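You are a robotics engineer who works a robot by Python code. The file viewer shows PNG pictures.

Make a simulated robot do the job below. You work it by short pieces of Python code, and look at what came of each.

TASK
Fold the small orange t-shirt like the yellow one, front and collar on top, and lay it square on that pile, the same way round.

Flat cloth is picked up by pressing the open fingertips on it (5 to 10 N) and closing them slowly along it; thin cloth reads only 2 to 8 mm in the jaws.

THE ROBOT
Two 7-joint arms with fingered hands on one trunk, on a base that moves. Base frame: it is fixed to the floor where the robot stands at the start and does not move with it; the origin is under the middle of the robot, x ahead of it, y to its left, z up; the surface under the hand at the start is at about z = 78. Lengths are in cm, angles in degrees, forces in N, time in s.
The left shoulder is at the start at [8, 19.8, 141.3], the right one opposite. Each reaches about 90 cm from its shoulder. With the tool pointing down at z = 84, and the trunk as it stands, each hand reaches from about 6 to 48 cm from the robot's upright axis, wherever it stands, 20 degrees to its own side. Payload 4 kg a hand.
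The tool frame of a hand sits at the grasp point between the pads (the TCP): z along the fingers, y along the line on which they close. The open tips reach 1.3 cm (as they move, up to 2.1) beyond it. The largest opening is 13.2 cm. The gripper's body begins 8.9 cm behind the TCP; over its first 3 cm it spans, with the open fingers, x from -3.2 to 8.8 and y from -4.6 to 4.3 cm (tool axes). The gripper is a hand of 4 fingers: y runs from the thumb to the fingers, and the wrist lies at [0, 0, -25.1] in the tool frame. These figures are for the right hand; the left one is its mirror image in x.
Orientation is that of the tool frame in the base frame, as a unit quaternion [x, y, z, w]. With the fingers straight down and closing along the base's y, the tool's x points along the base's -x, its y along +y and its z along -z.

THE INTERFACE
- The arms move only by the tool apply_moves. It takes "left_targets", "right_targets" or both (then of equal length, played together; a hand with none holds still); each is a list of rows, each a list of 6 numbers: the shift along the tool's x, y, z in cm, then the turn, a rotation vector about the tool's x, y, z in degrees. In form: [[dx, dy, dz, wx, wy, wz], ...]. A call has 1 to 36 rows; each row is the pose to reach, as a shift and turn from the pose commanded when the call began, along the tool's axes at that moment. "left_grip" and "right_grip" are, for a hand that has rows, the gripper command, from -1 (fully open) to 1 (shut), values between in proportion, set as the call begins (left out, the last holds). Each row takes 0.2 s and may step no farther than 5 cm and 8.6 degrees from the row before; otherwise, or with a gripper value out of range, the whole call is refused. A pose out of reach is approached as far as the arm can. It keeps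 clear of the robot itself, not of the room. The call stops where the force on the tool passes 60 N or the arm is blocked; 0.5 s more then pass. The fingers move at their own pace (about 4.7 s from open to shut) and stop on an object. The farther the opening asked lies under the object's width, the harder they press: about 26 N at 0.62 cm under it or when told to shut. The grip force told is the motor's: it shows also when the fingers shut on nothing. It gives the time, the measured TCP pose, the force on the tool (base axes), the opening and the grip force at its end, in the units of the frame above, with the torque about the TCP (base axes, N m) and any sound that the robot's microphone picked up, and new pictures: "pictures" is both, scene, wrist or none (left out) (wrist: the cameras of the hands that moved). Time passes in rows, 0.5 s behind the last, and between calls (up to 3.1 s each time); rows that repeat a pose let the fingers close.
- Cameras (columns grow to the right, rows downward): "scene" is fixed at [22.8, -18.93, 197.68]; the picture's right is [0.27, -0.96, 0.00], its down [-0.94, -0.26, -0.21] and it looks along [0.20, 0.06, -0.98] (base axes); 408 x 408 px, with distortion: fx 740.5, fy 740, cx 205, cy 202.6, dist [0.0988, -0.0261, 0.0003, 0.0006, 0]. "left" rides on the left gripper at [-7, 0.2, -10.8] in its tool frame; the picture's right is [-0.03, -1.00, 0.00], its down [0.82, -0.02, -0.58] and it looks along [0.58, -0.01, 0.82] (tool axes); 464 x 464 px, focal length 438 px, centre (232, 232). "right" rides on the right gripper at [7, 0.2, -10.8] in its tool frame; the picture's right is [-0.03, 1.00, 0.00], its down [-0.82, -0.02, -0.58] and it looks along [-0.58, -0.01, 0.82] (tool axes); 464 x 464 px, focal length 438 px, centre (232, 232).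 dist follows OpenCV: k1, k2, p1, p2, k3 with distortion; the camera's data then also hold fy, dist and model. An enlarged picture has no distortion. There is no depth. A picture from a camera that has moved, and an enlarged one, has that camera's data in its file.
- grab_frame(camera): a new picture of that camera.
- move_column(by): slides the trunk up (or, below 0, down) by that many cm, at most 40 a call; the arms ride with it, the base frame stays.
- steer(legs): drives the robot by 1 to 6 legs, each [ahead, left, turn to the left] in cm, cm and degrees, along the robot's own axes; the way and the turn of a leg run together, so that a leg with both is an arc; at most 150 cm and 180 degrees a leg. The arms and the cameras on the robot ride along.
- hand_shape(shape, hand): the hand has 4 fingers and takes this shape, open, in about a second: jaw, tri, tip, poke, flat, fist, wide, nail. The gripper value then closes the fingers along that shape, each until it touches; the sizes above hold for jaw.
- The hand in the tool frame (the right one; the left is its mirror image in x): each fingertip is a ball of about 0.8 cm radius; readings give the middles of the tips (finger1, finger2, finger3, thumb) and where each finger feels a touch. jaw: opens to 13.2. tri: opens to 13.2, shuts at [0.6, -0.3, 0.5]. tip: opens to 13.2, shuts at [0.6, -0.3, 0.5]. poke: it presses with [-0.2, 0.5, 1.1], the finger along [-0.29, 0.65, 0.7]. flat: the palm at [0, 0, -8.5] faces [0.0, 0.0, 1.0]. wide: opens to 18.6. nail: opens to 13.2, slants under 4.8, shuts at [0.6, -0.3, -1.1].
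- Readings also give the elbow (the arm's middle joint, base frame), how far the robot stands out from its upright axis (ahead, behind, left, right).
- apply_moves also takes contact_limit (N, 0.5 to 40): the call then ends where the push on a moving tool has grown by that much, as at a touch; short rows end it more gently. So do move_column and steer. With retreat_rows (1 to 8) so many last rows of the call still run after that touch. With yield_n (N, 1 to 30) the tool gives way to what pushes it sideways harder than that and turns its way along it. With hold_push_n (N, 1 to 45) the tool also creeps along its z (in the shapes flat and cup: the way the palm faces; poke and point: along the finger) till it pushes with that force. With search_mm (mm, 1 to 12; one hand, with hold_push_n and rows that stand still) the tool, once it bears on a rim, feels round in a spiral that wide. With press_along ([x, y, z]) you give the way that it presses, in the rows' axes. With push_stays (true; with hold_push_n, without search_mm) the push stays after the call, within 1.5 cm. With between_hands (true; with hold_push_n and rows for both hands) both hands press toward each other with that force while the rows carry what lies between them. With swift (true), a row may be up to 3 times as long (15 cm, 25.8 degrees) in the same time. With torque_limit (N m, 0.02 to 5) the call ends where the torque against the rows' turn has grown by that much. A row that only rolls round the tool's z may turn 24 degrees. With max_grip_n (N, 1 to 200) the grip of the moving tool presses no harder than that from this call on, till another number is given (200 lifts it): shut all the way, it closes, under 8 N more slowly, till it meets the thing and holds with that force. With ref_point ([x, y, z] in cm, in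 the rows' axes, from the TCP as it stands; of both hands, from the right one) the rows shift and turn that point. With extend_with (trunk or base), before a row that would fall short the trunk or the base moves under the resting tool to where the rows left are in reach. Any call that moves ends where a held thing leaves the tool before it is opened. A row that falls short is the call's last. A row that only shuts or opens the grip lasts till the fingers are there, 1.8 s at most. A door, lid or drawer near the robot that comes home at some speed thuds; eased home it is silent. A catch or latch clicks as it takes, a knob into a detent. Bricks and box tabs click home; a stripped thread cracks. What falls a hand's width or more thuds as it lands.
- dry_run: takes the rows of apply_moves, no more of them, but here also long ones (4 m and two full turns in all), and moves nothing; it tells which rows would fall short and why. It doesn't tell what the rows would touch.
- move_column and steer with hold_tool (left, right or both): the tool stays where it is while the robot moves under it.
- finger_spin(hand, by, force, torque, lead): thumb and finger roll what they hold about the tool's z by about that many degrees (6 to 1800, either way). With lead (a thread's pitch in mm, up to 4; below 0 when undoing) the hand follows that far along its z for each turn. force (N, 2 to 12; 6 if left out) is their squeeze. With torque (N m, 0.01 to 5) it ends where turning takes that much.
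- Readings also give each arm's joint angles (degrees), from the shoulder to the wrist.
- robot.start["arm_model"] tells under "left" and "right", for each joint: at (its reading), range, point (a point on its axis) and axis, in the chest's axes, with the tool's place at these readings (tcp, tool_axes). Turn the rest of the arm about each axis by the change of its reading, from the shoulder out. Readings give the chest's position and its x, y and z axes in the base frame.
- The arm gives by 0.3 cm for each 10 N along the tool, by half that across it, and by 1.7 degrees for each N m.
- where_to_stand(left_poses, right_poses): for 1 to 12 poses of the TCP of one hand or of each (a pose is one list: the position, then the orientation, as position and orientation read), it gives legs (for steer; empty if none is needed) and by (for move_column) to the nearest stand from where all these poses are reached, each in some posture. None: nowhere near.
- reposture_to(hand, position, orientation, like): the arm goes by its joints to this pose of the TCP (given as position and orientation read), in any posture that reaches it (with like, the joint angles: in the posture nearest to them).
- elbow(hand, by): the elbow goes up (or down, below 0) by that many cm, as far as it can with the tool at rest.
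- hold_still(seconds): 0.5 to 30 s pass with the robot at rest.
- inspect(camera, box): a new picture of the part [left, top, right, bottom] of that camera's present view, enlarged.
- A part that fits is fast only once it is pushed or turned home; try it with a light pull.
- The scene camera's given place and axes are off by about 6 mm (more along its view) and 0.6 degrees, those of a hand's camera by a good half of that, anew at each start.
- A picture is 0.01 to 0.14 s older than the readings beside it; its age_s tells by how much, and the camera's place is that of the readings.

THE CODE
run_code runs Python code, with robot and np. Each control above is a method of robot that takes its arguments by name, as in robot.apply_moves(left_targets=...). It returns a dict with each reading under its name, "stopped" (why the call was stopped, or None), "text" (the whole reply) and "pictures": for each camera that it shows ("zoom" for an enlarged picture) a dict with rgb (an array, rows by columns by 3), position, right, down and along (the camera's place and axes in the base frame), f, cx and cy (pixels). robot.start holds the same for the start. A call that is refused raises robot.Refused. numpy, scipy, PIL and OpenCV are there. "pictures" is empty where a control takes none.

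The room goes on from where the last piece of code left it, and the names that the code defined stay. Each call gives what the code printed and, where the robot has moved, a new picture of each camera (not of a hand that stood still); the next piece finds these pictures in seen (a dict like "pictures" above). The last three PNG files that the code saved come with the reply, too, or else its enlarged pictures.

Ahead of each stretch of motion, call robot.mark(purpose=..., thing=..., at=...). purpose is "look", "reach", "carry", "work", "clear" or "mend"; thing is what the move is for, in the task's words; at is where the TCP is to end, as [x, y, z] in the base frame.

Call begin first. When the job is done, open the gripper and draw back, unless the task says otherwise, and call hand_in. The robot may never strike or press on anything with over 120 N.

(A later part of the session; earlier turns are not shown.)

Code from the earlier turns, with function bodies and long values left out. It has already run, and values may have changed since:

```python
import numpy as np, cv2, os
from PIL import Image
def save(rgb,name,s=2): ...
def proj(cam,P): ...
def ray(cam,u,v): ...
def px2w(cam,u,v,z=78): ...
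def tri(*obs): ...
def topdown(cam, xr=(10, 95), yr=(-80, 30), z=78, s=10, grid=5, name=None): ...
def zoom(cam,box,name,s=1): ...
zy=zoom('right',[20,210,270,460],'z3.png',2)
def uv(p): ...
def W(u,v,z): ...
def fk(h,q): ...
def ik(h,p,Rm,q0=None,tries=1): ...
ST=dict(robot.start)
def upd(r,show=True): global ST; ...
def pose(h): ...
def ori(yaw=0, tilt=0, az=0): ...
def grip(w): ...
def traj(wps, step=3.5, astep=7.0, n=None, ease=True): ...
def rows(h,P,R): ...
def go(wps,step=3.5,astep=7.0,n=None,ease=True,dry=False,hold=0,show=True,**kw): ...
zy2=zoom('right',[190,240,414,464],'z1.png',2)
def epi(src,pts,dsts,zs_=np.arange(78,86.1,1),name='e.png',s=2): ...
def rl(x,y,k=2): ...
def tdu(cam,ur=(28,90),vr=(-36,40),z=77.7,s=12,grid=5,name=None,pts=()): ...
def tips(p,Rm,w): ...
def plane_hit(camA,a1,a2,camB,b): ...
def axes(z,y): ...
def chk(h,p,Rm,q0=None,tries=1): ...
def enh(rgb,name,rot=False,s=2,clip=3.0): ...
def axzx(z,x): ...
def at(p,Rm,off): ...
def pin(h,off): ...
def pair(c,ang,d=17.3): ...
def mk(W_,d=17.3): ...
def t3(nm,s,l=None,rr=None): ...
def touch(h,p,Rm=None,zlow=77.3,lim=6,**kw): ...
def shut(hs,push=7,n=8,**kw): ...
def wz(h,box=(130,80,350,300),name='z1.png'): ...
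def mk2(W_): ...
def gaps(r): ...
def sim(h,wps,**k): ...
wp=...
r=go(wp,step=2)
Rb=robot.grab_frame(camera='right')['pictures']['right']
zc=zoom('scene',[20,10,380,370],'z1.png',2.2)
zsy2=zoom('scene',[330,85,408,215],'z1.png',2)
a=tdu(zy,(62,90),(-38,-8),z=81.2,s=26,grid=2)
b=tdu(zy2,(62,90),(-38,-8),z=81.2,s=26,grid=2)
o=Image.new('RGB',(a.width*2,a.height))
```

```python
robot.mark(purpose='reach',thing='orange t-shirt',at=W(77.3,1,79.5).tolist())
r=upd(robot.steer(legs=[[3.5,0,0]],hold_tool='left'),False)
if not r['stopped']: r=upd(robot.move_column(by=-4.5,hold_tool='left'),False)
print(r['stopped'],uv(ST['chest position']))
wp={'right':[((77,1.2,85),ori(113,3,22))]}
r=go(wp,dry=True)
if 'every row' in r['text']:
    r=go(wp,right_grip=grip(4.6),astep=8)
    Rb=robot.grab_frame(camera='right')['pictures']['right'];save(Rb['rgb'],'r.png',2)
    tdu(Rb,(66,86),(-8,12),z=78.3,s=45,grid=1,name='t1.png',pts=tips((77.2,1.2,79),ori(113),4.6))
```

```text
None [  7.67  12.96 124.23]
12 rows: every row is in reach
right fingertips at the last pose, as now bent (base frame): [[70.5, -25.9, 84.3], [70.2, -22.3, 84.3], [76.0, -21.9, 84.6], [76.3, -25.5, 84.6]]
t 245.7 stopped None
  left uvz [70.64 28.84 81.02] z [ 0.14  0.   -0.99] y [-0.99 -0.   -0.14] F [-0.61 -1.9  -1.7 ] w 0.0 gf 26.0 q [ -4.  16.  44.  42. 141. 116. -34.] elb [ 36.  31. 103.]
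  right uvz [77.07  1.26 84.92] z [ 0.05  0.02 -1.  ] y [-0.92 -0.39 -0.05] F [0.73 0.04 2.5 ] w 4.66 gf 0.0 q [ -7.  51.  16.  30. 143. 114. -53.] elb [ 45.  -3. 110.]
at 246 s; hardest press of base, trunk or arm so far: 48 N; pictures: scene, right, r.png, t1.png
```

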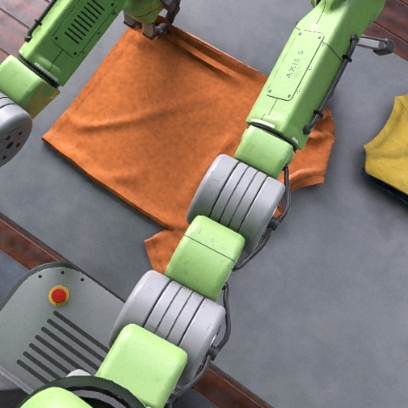

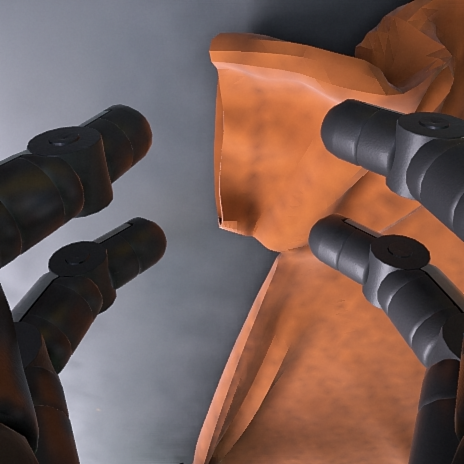

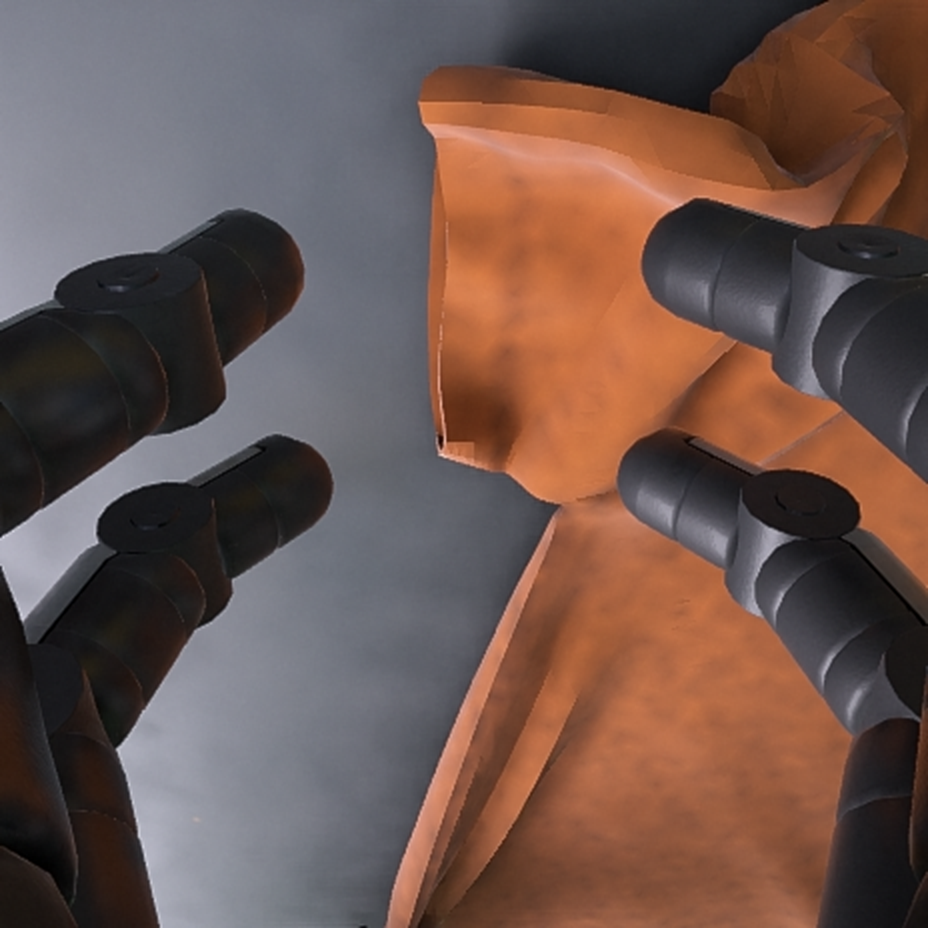

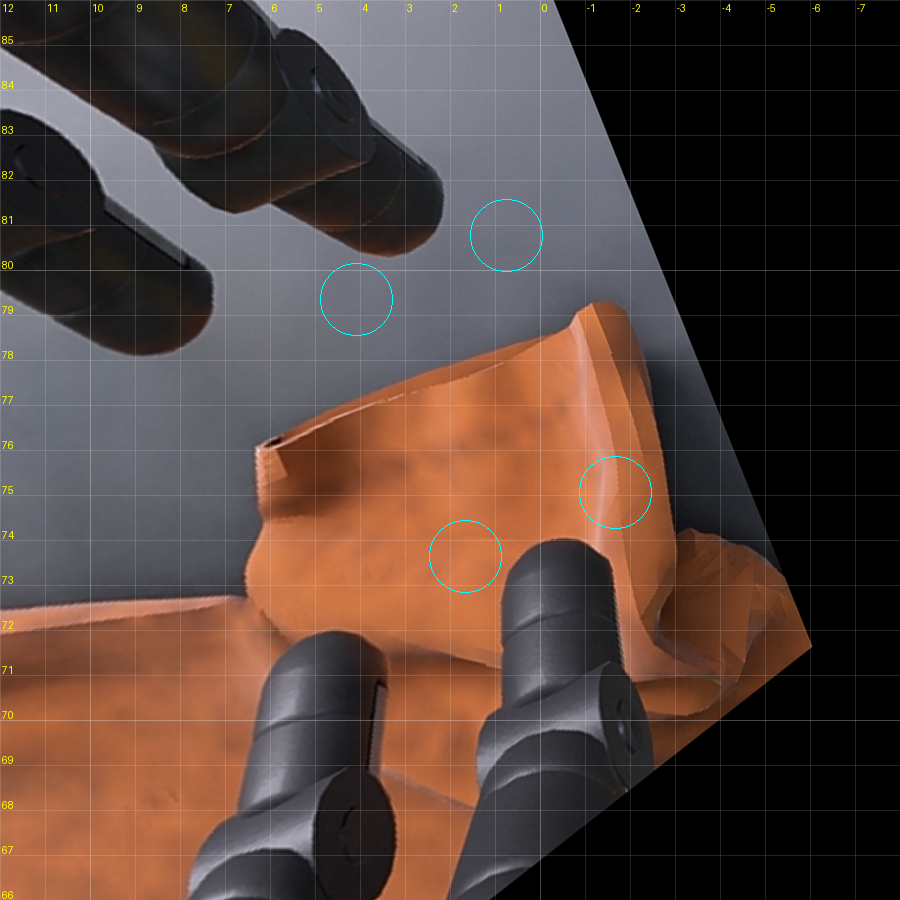

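```python
r=go({'right':[((76.9,1.7,81),ori(111,1,22))]},step=2,show=False)
r=touch('right',(76.9,1.7))
r=shut(['right'],7,10)
z=wz('right',(90,60,390,360),'z2.png')
```

```text
t 248.4 stopped stopped in row 5 (right hand): the force on the tool changed by as much as was asked; the commanded pose now lies on the row's line, as far along as the tool got
  left uvz [70.65 28.9  81.04] z [ 0.14  0.   -0.99] y [-0.99 -0.   -0.14] F [-0.56 -1.14 -1.6 ] w 0.0 gf 25.4 q [ -4.  16.  45.  42. 140. 116. -35.] elb [ 36.  31. 103.]
  right uvz [77.07  1.72 79.64] z [ 0.02  0.01 -1.  ] y [-0.93 -0.36 -0.02] F [-0.3   1.17  3.2 ] w 4.66 gf 0.0 q [ -8.  65.  -3.  21. 150.  98. -43.] elb [ 47.  -3. 112.]
STOP stopped in row 5 (right hand): the force on the tool changed by as much as was asked; the commanded pose now lies on the row's line, as far along as the tool got
t 252.7 stopped None
  left uvz [70.61 28.89 81.07] z [ 0.14  0.   -0.99] y [-0.99 -0.   -0.14] F [-0.02 -1.17 -1.2 ] w 0.0 gf 26.0 q [ -4.  16.  45.  42. 140. 116. -35.] elb [ 36.  31. 103.]
  right uvz [77.09  1.71 79.63] z [ 0.02  0.01 -1.  ] y [-0.93 -0.36 -0.02] F [0.09 0.03 6.5 ] w 0.0 gf 25.7 q [ -8.  65.  -2.  21. 150.  98. -43.] elb [ 47.  -3. 112.]
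right gaps [1.57 1.5 ]
at 253 s; hardest press of base, trunk or arm so far: 48 N; pictures: scene, right, z2.png
```

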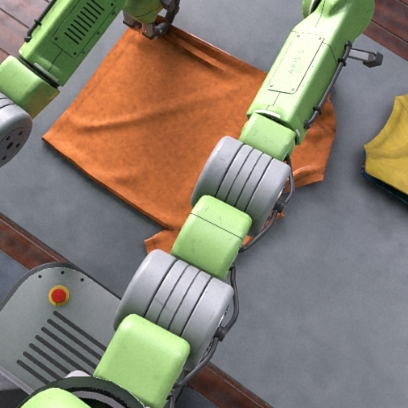

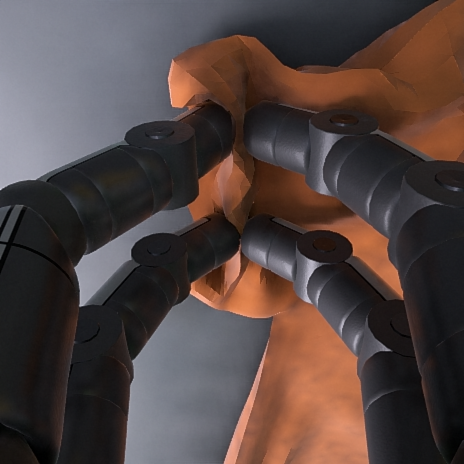

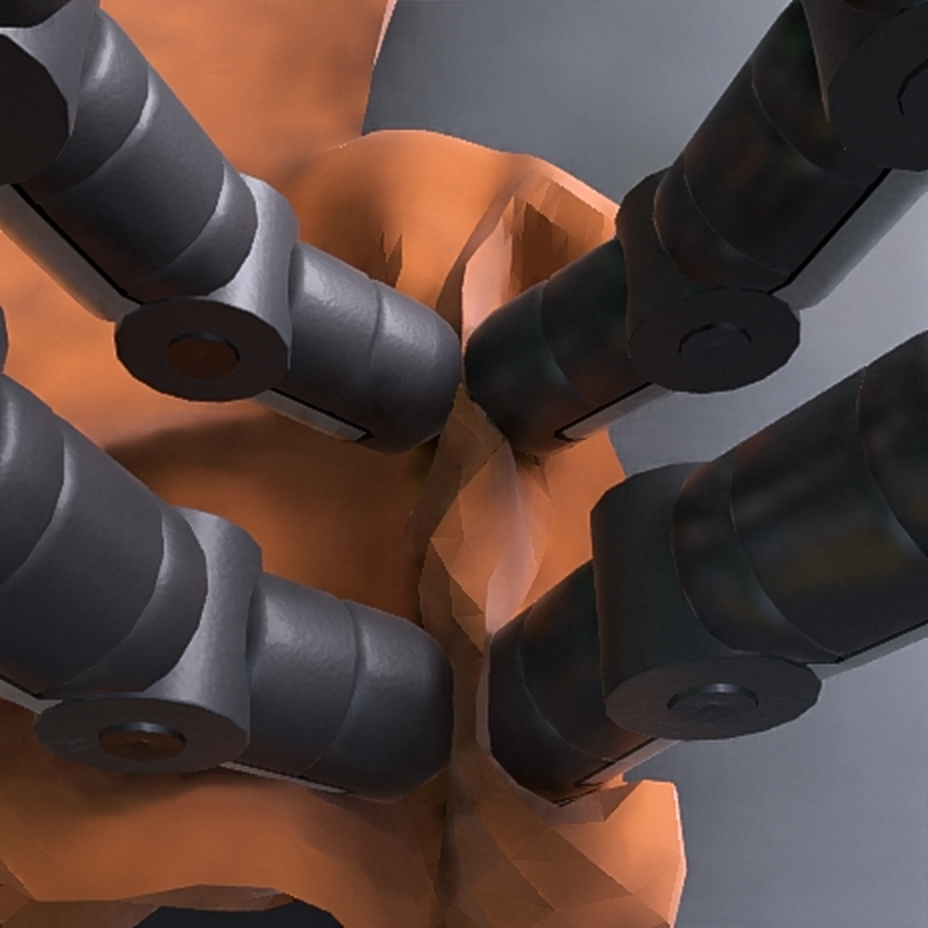

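```python
robot.mark(purpose='work',thing='orange t-shirt',at=W(55.3,1.7,81).tolist())
wp={'right':[((75.3,1.7,84.5),ori(107,3,0)),((71,1.7,88.5),ori(100,8,0)),((66,1.7,89.6),ori(90,13,0)),((61,1.7,88),ori(80,19,0)),((57,1.7,84.5),ori(73,23,0)),((55.3,1.7,81.2),ori(70,25,0))],
    'left':[((70,28.9,82.3),ori(90,9,0)),((68.3,28.9,83.4),ori(90,12,0)),((66,28.9,83.8),ori(90,16,0)),((64,28.9,83.2),ori(90,20,0)),((62.6,28.9,82),ori(90,23,0)),((62,28.9,80.7),ori(90,25,0))]}
r=go(wp,dry=True)
if 'every row' in r['text']:
    r=go(wp,step=1.6,astep=5);gaps(r)
    zc=zoom('scene',[20,10,380,370],'z1.png',2.2)
    tdu(zc,(26,84),(-18,38),z=78.4,s=17,grid=2,name='t1.png')
```

```text
11 rows: every row is in reach
left fingertips at the last pose, as now bent (base frame): [[67.9, 9.1, 79.8], [66.9, 5.6, 79.9], [68.3, 5.1, 80.5], [69.2, 8.6, 80.3]]
right fingertips at the last pose, as now bent (base frame): [[51.1, -17.3, 79.8], [53.3, -14.6, 80.4], [54.4, -15.5, 80.9], [52.2, -18.3, 80.5]]
t 257.5 stopped None
  left uvz [61.99 28.86 80.72] z [ 0.42  0.   -0.91] y [-0.91  0.   -0.42] F [ 1.27 -0.94 -0.9 ] w 0.0 gf 26.2 q [ -6. -19.  50.  79. 144. 104. -27.] elb [22. 32. 96.]
  right uvz [54.99  1.57 81.02] z [ 0.42  0.   -0.91] y [-0.85  0.34 -0.39] F [ 0.39 -1.13  1.6 ] w 0.0 gf 25.8 q [-16. -23.  38. 102. 136. 113.  -3.] elb [17. -6. 94.]
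left gaps [1.6  1.46]
right gaps [1.51 1.5 ]
at 258 s; hardest press of base, trunk or arm so far: 48 N; pictures: scene, right, left, z1.png, t1.png
```

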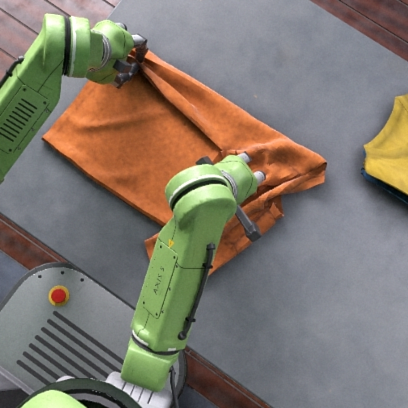

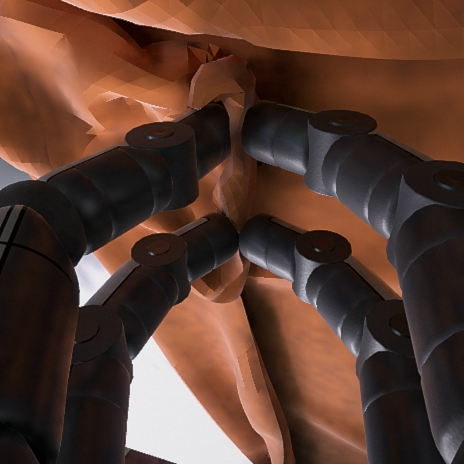

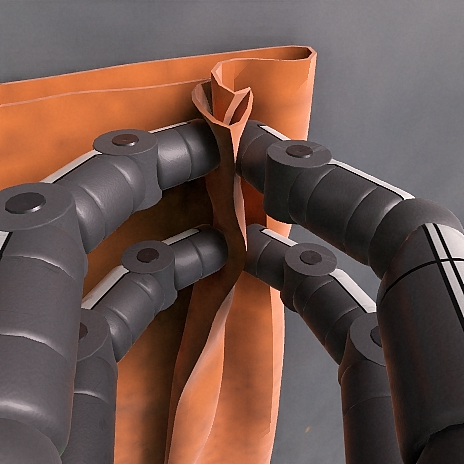

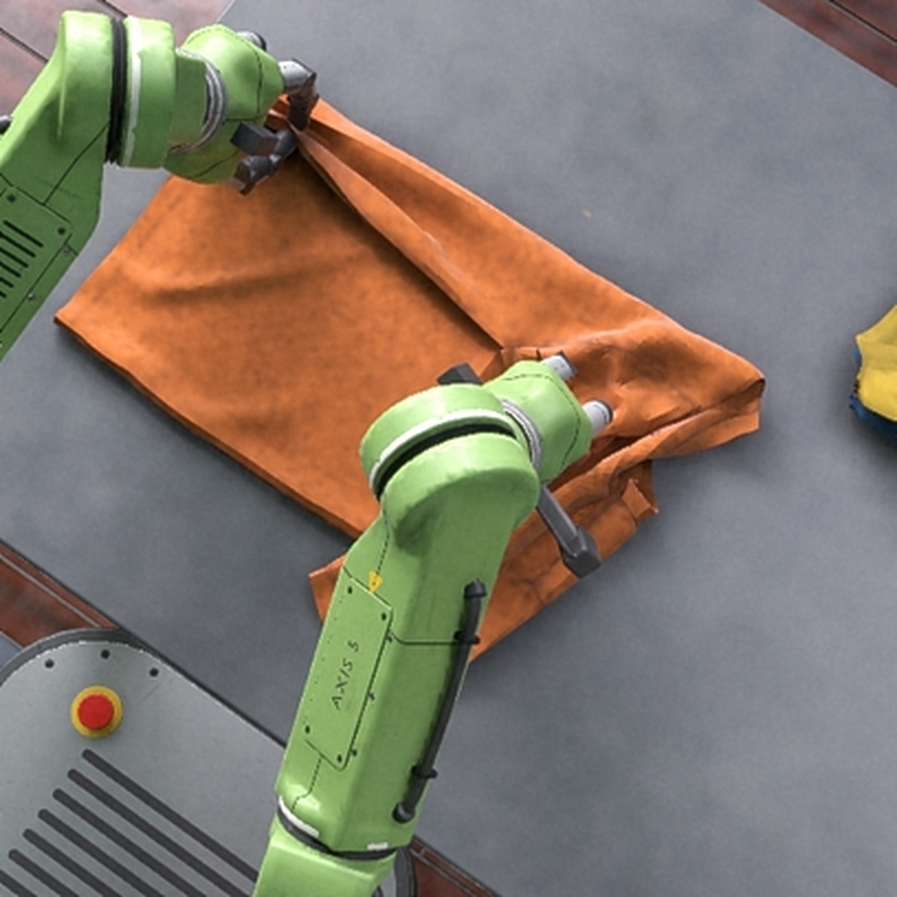

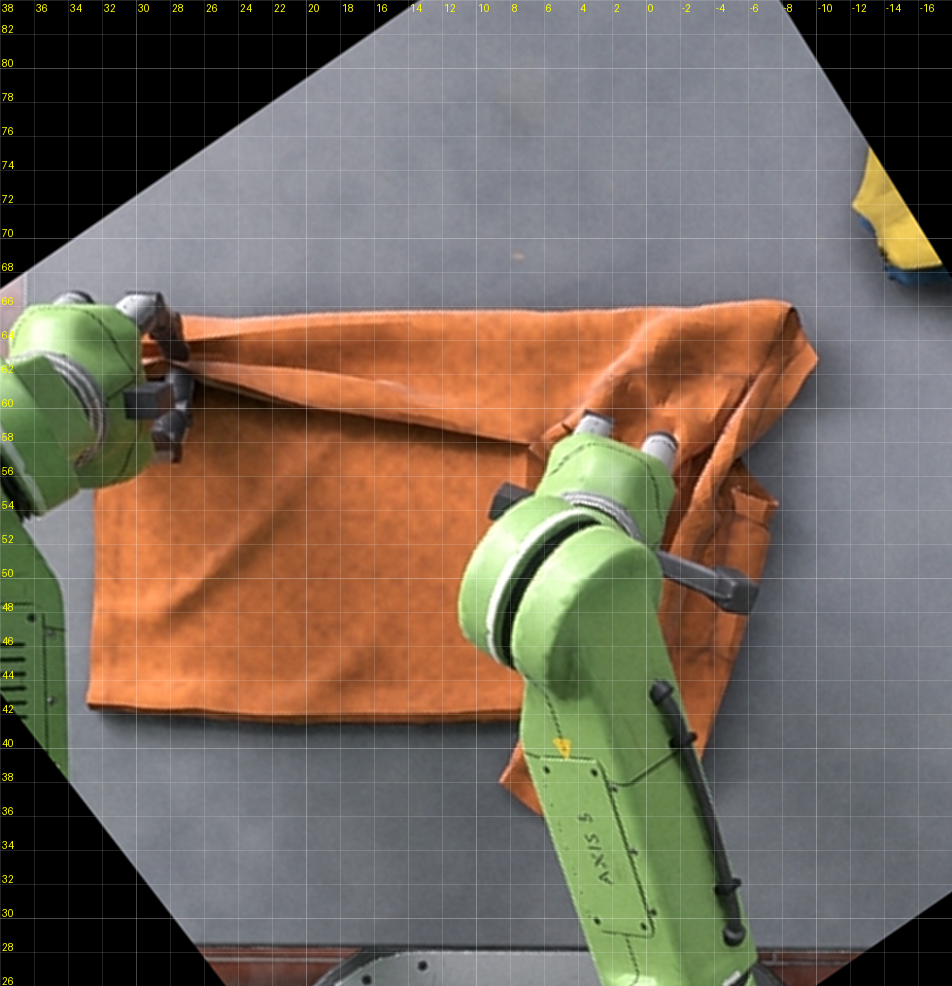

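```python
robot.mark(purpose='clear',thing='orange t-shirt',at=W(50,15,95).tolist())
r=go({'left':[((61.9,28.9,80.7),None)],'right':[((54.8,1.6,80.9),None)]},n=1,hold=4,left_grip=grip(2.8),right_grip=grip(2.8),show=False)
r=go({'left':[((60.3,28.9,84),None)],'right':[((53.2,1.6,84.5),None)]},step=1.5,show=False)
if not r['stopped']: r=upd(robot.move_column(by=12),False)
if not r['stopped']: r=upd(robot.steer(legs=[[-7,0,0]]))
print(uv(ST['chest position']))
zc=zoom('scene',[20,10,380,370],'z1.png',2.2)
tdu(zc,(26,84),(-18,38),z=78.4,s=17,grid=2,name='t1.png')
```

```text
t 264.0 stopped None
  left uvz [53.16 29.1  96.17] z [ 0.42  0.01 -0.91] y [-0.91 -0.   -0.42] F [-0.23 -2.41 -1.  ] w 2.86 gf 0.1 q [ -6. -25.  59.  81. 141. 111. -30.] elb [ 14.  32. 109.]
  right uvz [46.19  1.74 96.64] z [ 0.42  0.   -0.91] y [-0.85  0.34 -0.4 ] F [-0.24 -0.82  1.3 ] w 2.9 gf 0.2 q [-17. -29.  48. 103. 132. 120.  -7.] elb [  9.  -7. 107.]
[  0.21  12.96 135.95]
at 264 s; hardest press of base, trunk or arm so far: 48 N; pictures: scene, right, left, z1.png, t1.png
```

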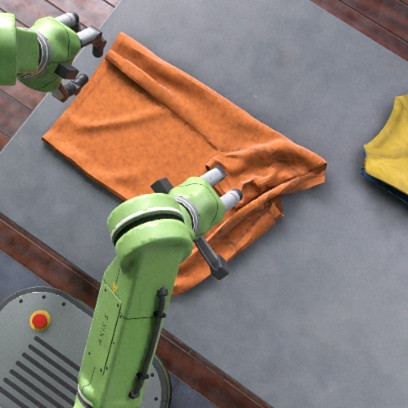

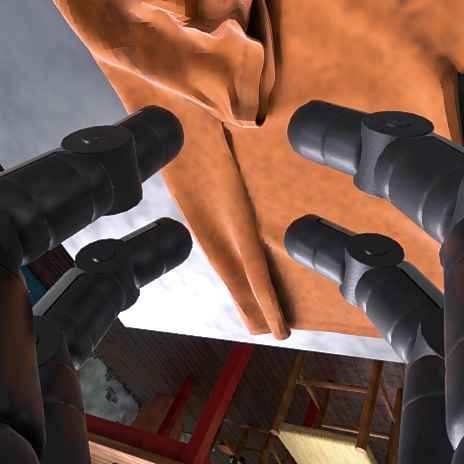

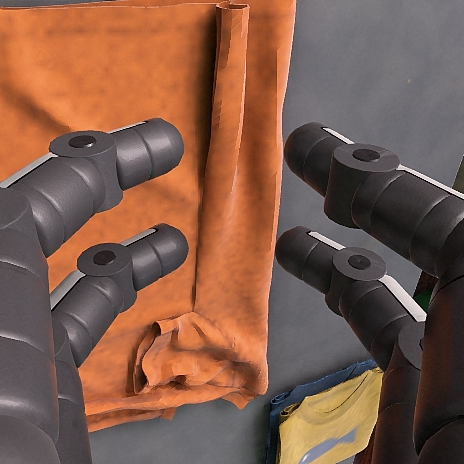

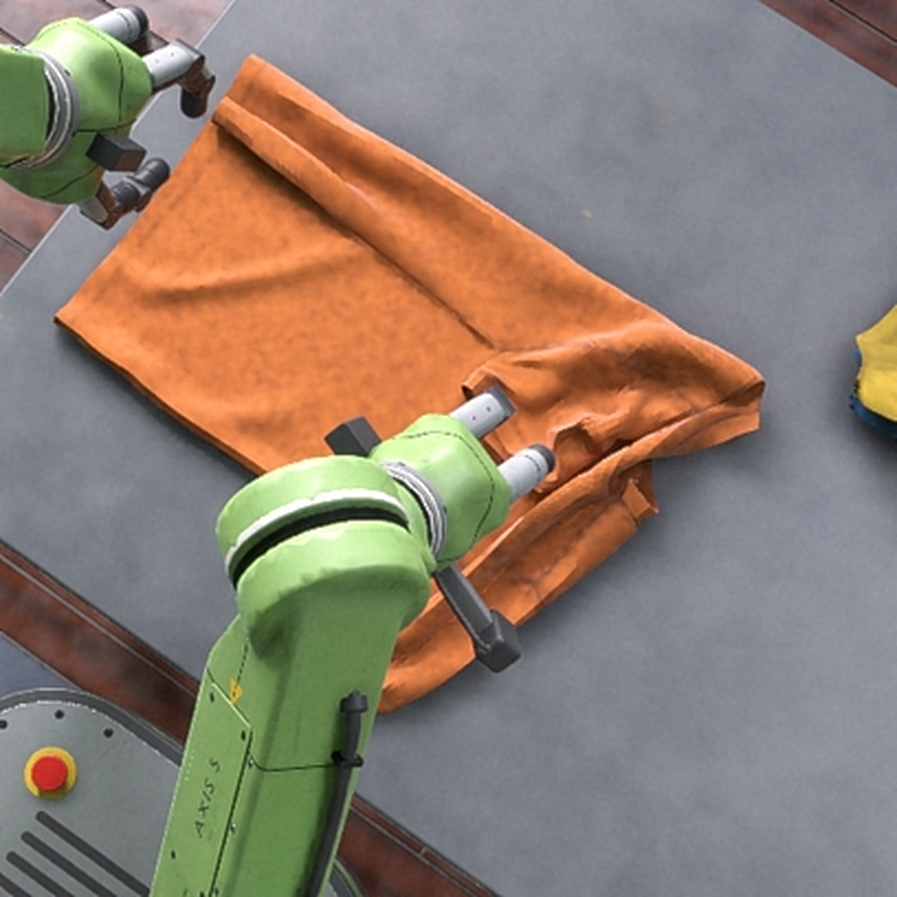

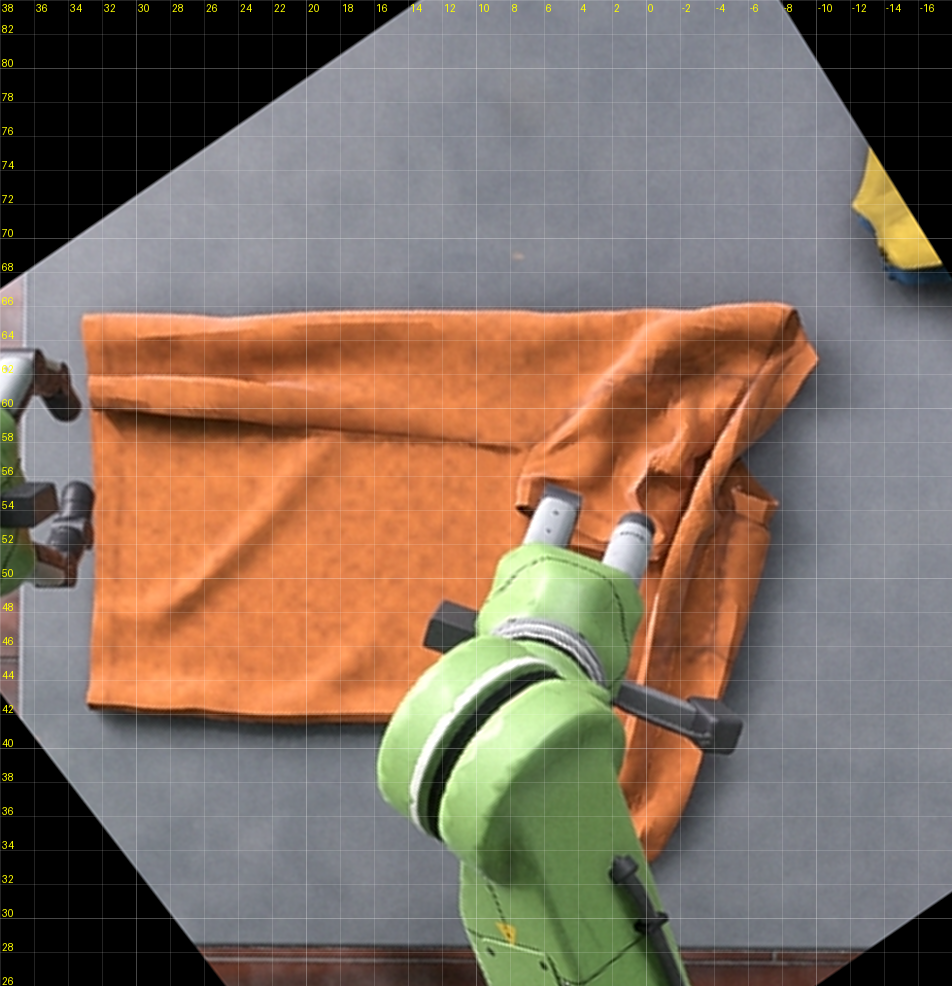

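```python
robot.mark(purpose='reach',thing='orange t-shirt',at=W(43.2,29.4,79.5).tolist())
wp={'left':[((47,29.3,91),ori(90,12,0)),((43.2,29.4,84),ori(90,1,0))],'right':[((48,-3,92),ori(35,12,0)),((49.5,-6,86),ori(-10,0,0))]}
sim('left',wp['left']);sim('right',wp['right'])
r=go(wp,dry=True)
if 'every row' in r['text']:
    r=go(wp,left_grip=grip(4.6),right_grip=grip(4.2))
    Rb=robot.grab_frame(camera='right')['pictures']['right'];save(Rb['rgb'][::-1,::-1],'r.png',2)
    Lb=robot.grab_frame(camera='left')['pictures']['left']
    a=tdu(Lb,(34,52),(20,38),z=78.2,s=42,grid=1,pts=tips((43.2,29.4,79),ori(90),4.6));b=tdu(Rb,(43,67),(-14,4),z=78.8,s=31.5,grid=1)
    o=Image.new('RGB',(a.width+b.width,a.height));o.paste(a,(0,0));o.paste(b,(a.width,0));o.save('t1.png')
```

```text
left [47.  29.3 91. ] maxerr 0.0 end 0.0 q [ -6. -29.  61.  77. 138. 120. -35.] elbow [ 12.  32. 109.] wrist [ 42.  29. 116.]
left [43.2 29.4 84. ] maxerr 0.0 end 0.0 q [ -6. -26.  56.  69. 139. 121. -36.] elbow [ 12.  32. 108.] wrist [ 43.  29. 109.]
right [48. -3. 92.] maxerr 0.0 end 0.0 q [ -6. -17.  44.  89. 131. 131.  13.] elbow [ 14.  -6. 107.] wrist [ 43.  -3. 117.]
right [49.5 -6.  86. ] maxerr 0.0 end 0.0 q [ -1.  -2.  32.  75. 131. 133.  52.] elbow [ 19.  -7. 107.] wrist [ 49.  -6. 111.]
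14 rows: every row is in reach
left fingertips at the last pose, as now bent (base frame): [[49.1, 16.1, 83.3], [47.9, 12.7, 83.3], [52.2, 11.2, 83.4], [53.3, 14.6, 83.4]]
right fingertips at the last pose, as now bent (base frame): [[44.6, -19.0, 85.4], [47.8, -20.8, 85.3], [45.6, -24.7, 85.3], [42.5, -22.9, 85.4]]
t 267.2 stopped None
  left uvz [43.51 29.4  83.85] z [ 0.02  0.   -1.  ] y [-1.   -0.   -0.02] F [ 0.16 -0.47 -1.2 ] w 4.51 gf 0.0 q [ -6. -26.  55.  70. 138. 121. -36.] elb [ 12.  32. 108.]
  right uvz [49.76 -6.01 85.87] z [-0.01 -0.   -1.  ] y [ 0.17  0.98 -0.  ] F [1.   0.77 1.2 ] w 4.2 gf 0.1 q [ -1.  -2.  32.  76. 130. 134.  51.] elb [ 19.  -7. 106.]
at 267 s; hardest press of base, trunk or arm so far: 48 N; pictures: scene, right, left, r.png, t1.png
```

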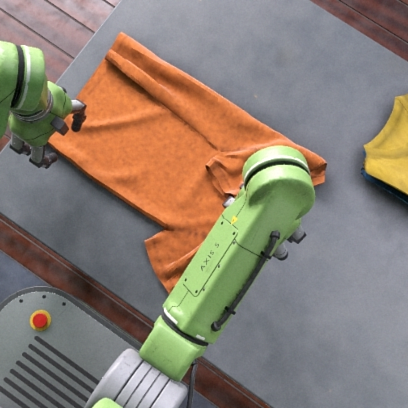

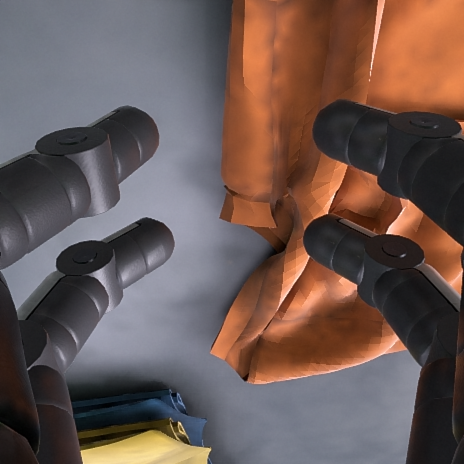

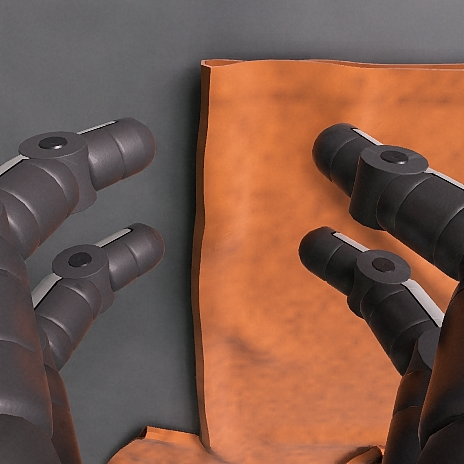

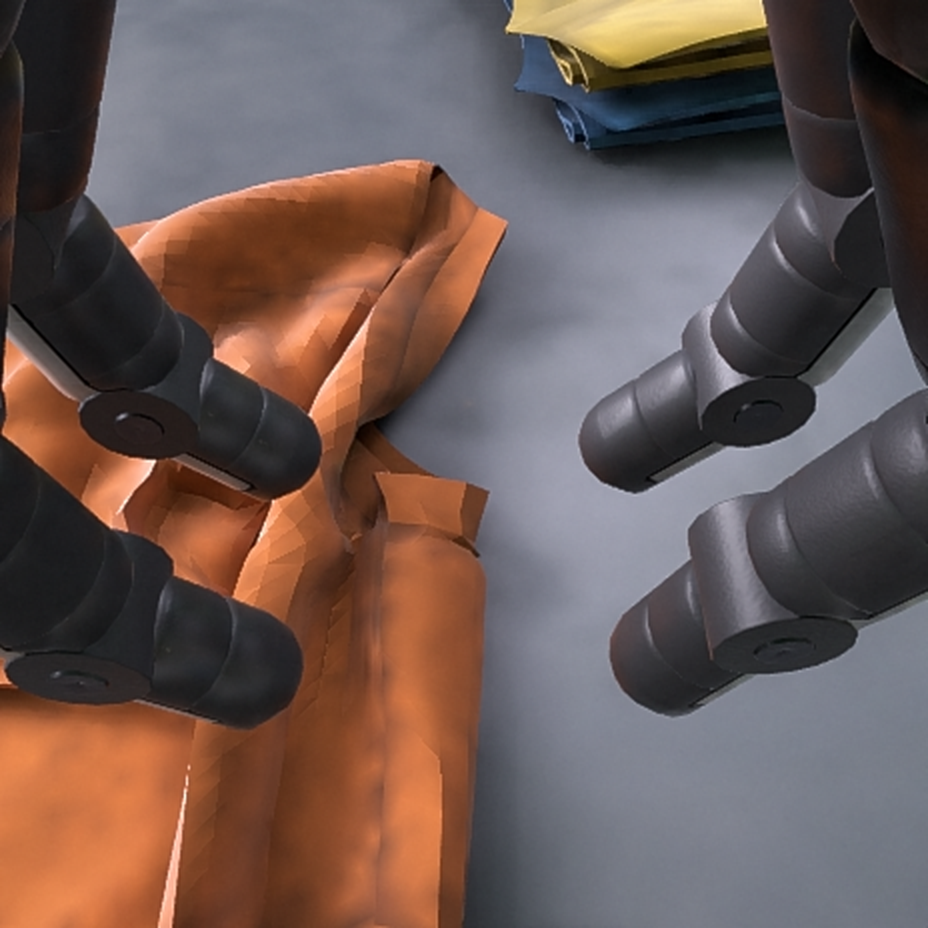

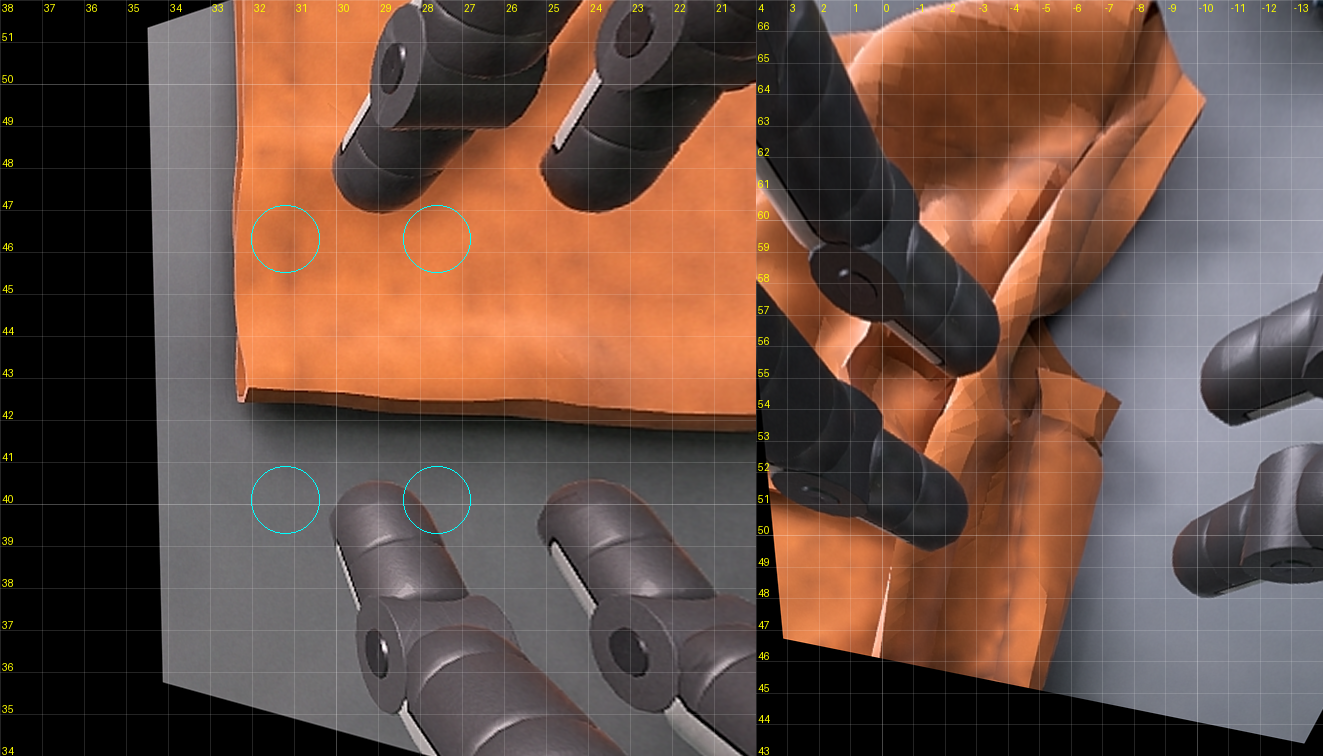

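```python
r=go({'left':[((43.0,29.1,81),ori(93,1,3))]},step=2,show=False)
r=touch('left',(43.0,29.1),show=False)
r=shut(['left'],7,10)
z=wz('left',(90,60,390,360),'z1.png')
robot.mark(purpose='reach',thing='orange t-shirt',at=W(49.6,-5,79.8).tolist())
r=go({'right':[((49.6,-5.1,82),ori(-12)),((49.6,-5.0,79.85),None)]},step=1.2,right_grip=grip(3.7))
z=wz('right',(90,60,390,360),'z2.png')
```

```text
STOP stopped in row 5 (left hand): the force on the tool changed by as much as was asked; the commanded pose now lies on the row's line, as far along as the tool got
t 274.2 stopped None
  left uvz [43.21 29.07 79.56] z [ 0.02 -0.   -1.  ] y [-1.   -0.05 -0.02] F [ 0.78 -1.64  7.1 ] w 0.0 gf 25.5 q [ -6. -23.  48.  69. 143. 112. -27.] elb [ 12.  32. 107.]
  right uvz [49.74 -6.04 85.89] z [-0.01 -0.   -1.  ] y [ 0.17  0.98 -0.  ] F [ 0.7  -0.18  0.9 ] w 4.2 gf 0.1 q [ -1.  -2.  32.  76. 130. 134.  51.] elb [ 19.  -7. 106.]
left gaps [1.46 1.46]
t 276.6 stopped None
  left uvz [43.21 29.08 79.55] z [ 0.02 -0.   -1.  ] y [-1.   -0.05 -0.02] F [ 0.36 -1.67  7.4 ] w 0.0 gf 26.2 q [ -6. -23.  48.  69. 143. 112. -27.] elb [ 12.  32. 107.]
  right uvz [49.73 -4.96 79.85] z [ 0.  0. -1.] y [0.21 0.98 0.  ] F [-0.13  0.69  1.4 ] w 3.83 gf 0.2 q [ -2.   1.  22.  73. 140. 119.  64.] elb [ 19.  -6. 105.]
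at 277 s; hardest press of base, trunk or arm so far: 48 N; pictures: scene, right, left, z1.png, z2.png
```

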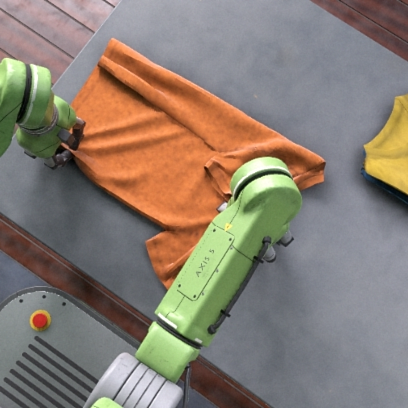

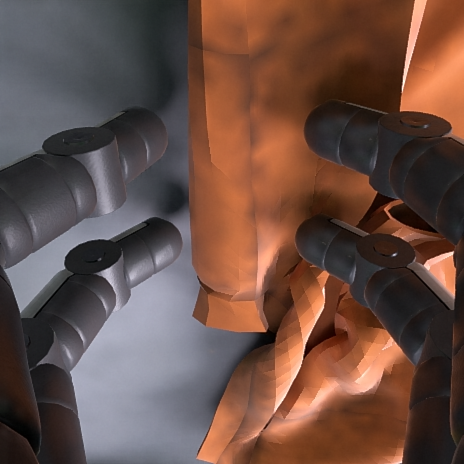

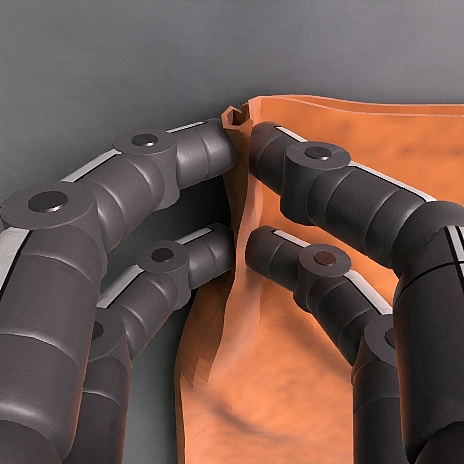

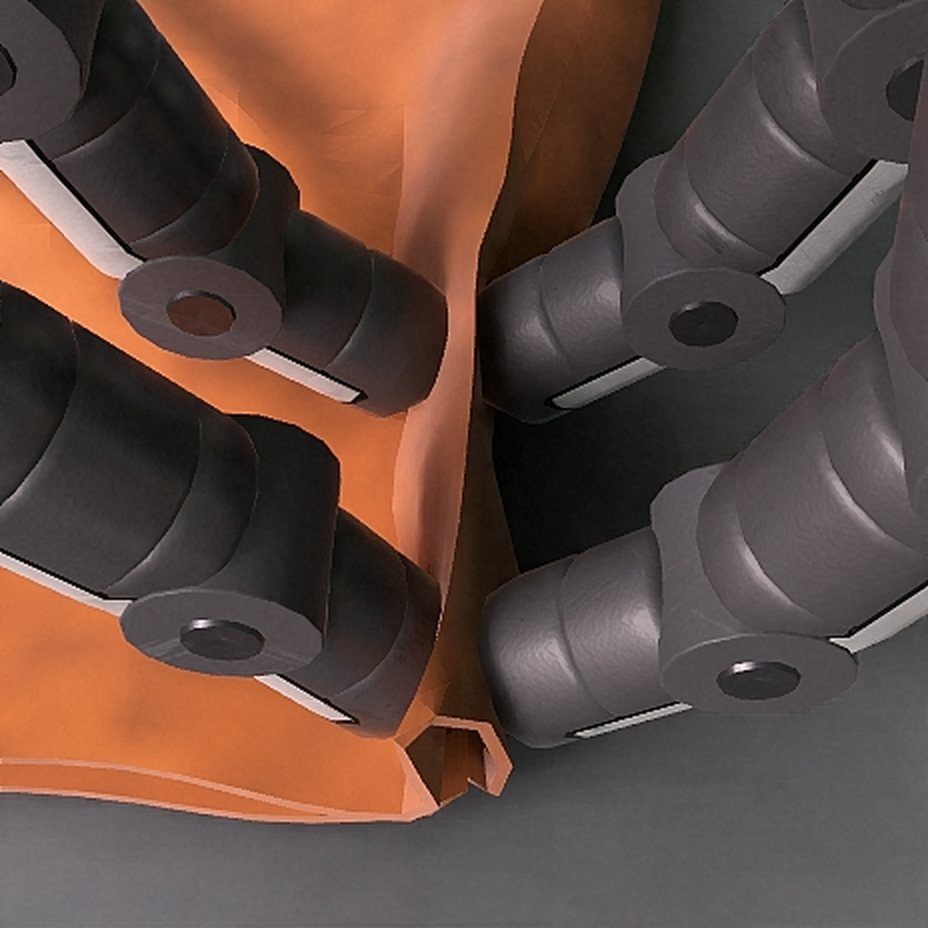

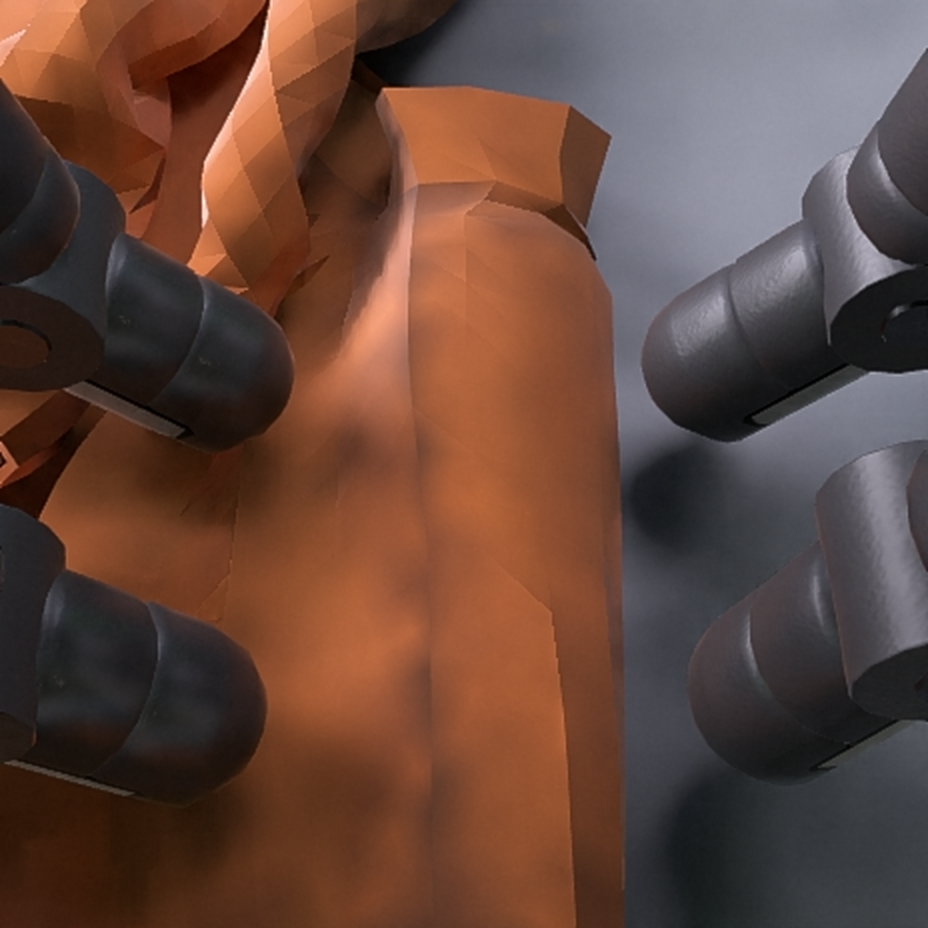

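```python
r=upd(robot.apply_moves(right_targets=[[0]*6]*7,right_grip=1));gaps(r)
z=wz('right',(90,60,390,360),'z2.png')
```

```text
t 283.4 stopped None
  left uvz [43.16 29.07 79.55] z [ 0.02  0.   -1.  ] y [-1.   -0.05 -0.02] F [-0.46 -1.74  7.5 ] w 0.0 gf 26.0 q [ -6. -23.  48.  68. 143. 112. -27.] elb [ 12.  32. 107.]
  right uvz [49.7  -4.96 79.85] z [ 0.  0. -1.] y [0.21 0.98 0.  ] F [0.09 0.66 1.7 ] w 0.0 gf 25.8 q [ -2.   1.  22.  73. 140. 119.  64.] elb [ 19.  -6. 105.]
left gaps [1.46 1.56]
right gaps [0.95 1.48]
at 284 s; hardest press of base, trunk or arm so far: 48 N; pictures: scene, right, z2.png
```

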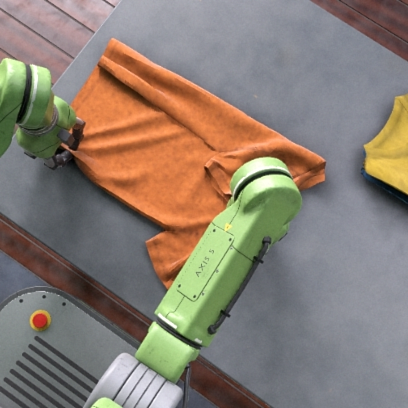

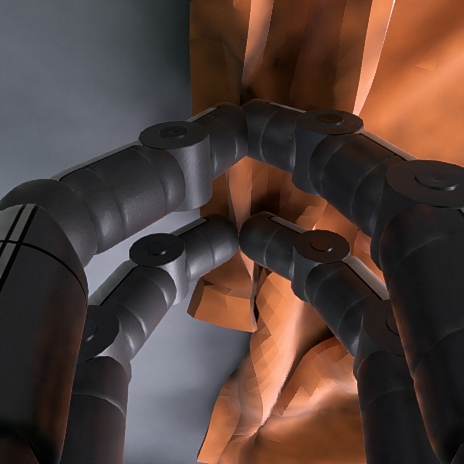

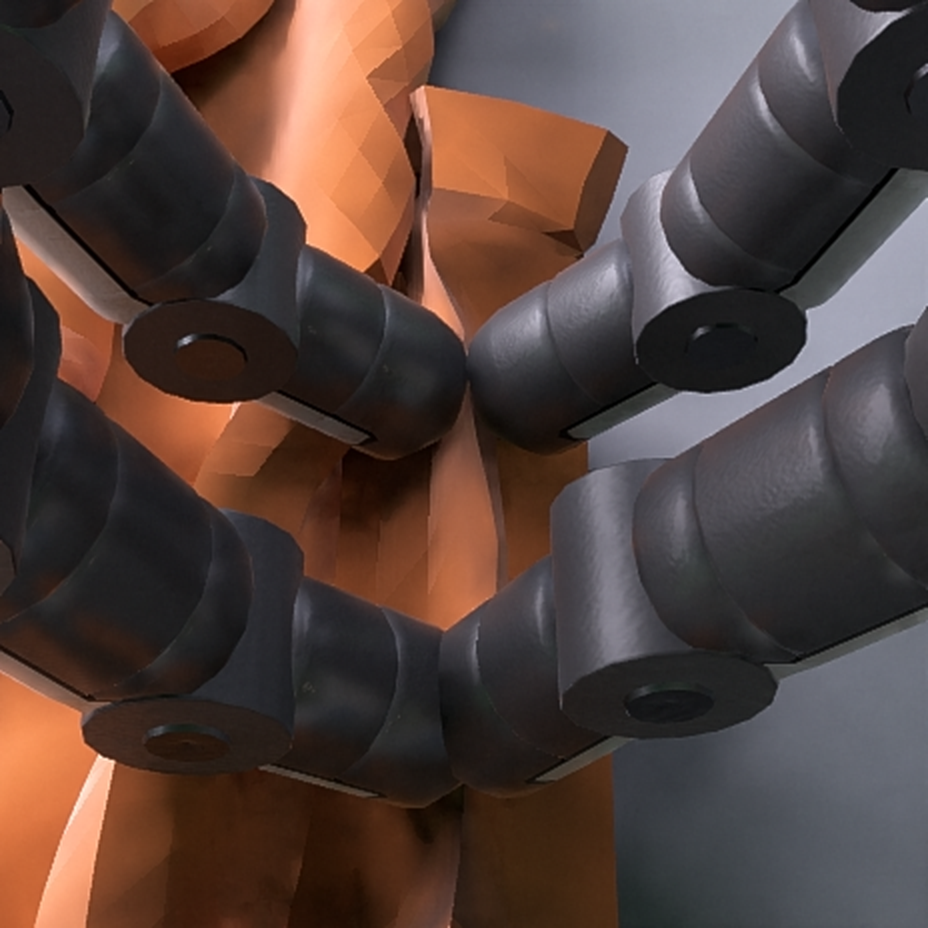

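```python
robot.mark(purpose='work',thing='orange t-shirt',at=W(48.6,-8.7,80).tolist())
r=go({'right':[((49.3,-6.8,80.7),None),((48.6,-8.7,80.0),None)]},step=0.8);gaps(r)
z=wz('right',(0,0,464,464),'z2.png')
zc=zoom('scene',[120,110,350,340],'z1.png',2.2)
```

```text
t 285.5 stopped None
  left uvz [43.16 29.07 79.54] z [ 0.02 -0.   -1.  ] y [-1.   -0.05 -0.02] F [-0.49 -1.65  7.3 ] w 0.0 gf 26.1 q [ -6. -23.  48.  68. 143. 112. -27.] elb [ 12.  32. 107.]
  right uvz [48.58 -8.65 80.05] z [ 0.  0. -1.] y [0.21 0.98 0.  ] F [1.15 1.88 0.9 ] w 0.0 gf 26.3 q [  3.  -2.  24.  75. 139. 120.  58.] elb [ 18.  -7. 105.]
left gaps [1.46 1.56]
right gaps [0.95 1.48]
at 286 s; hardest press of base, trunk or arm so far: 48 N; pictures: scene, right, z2.png, z1.png
```

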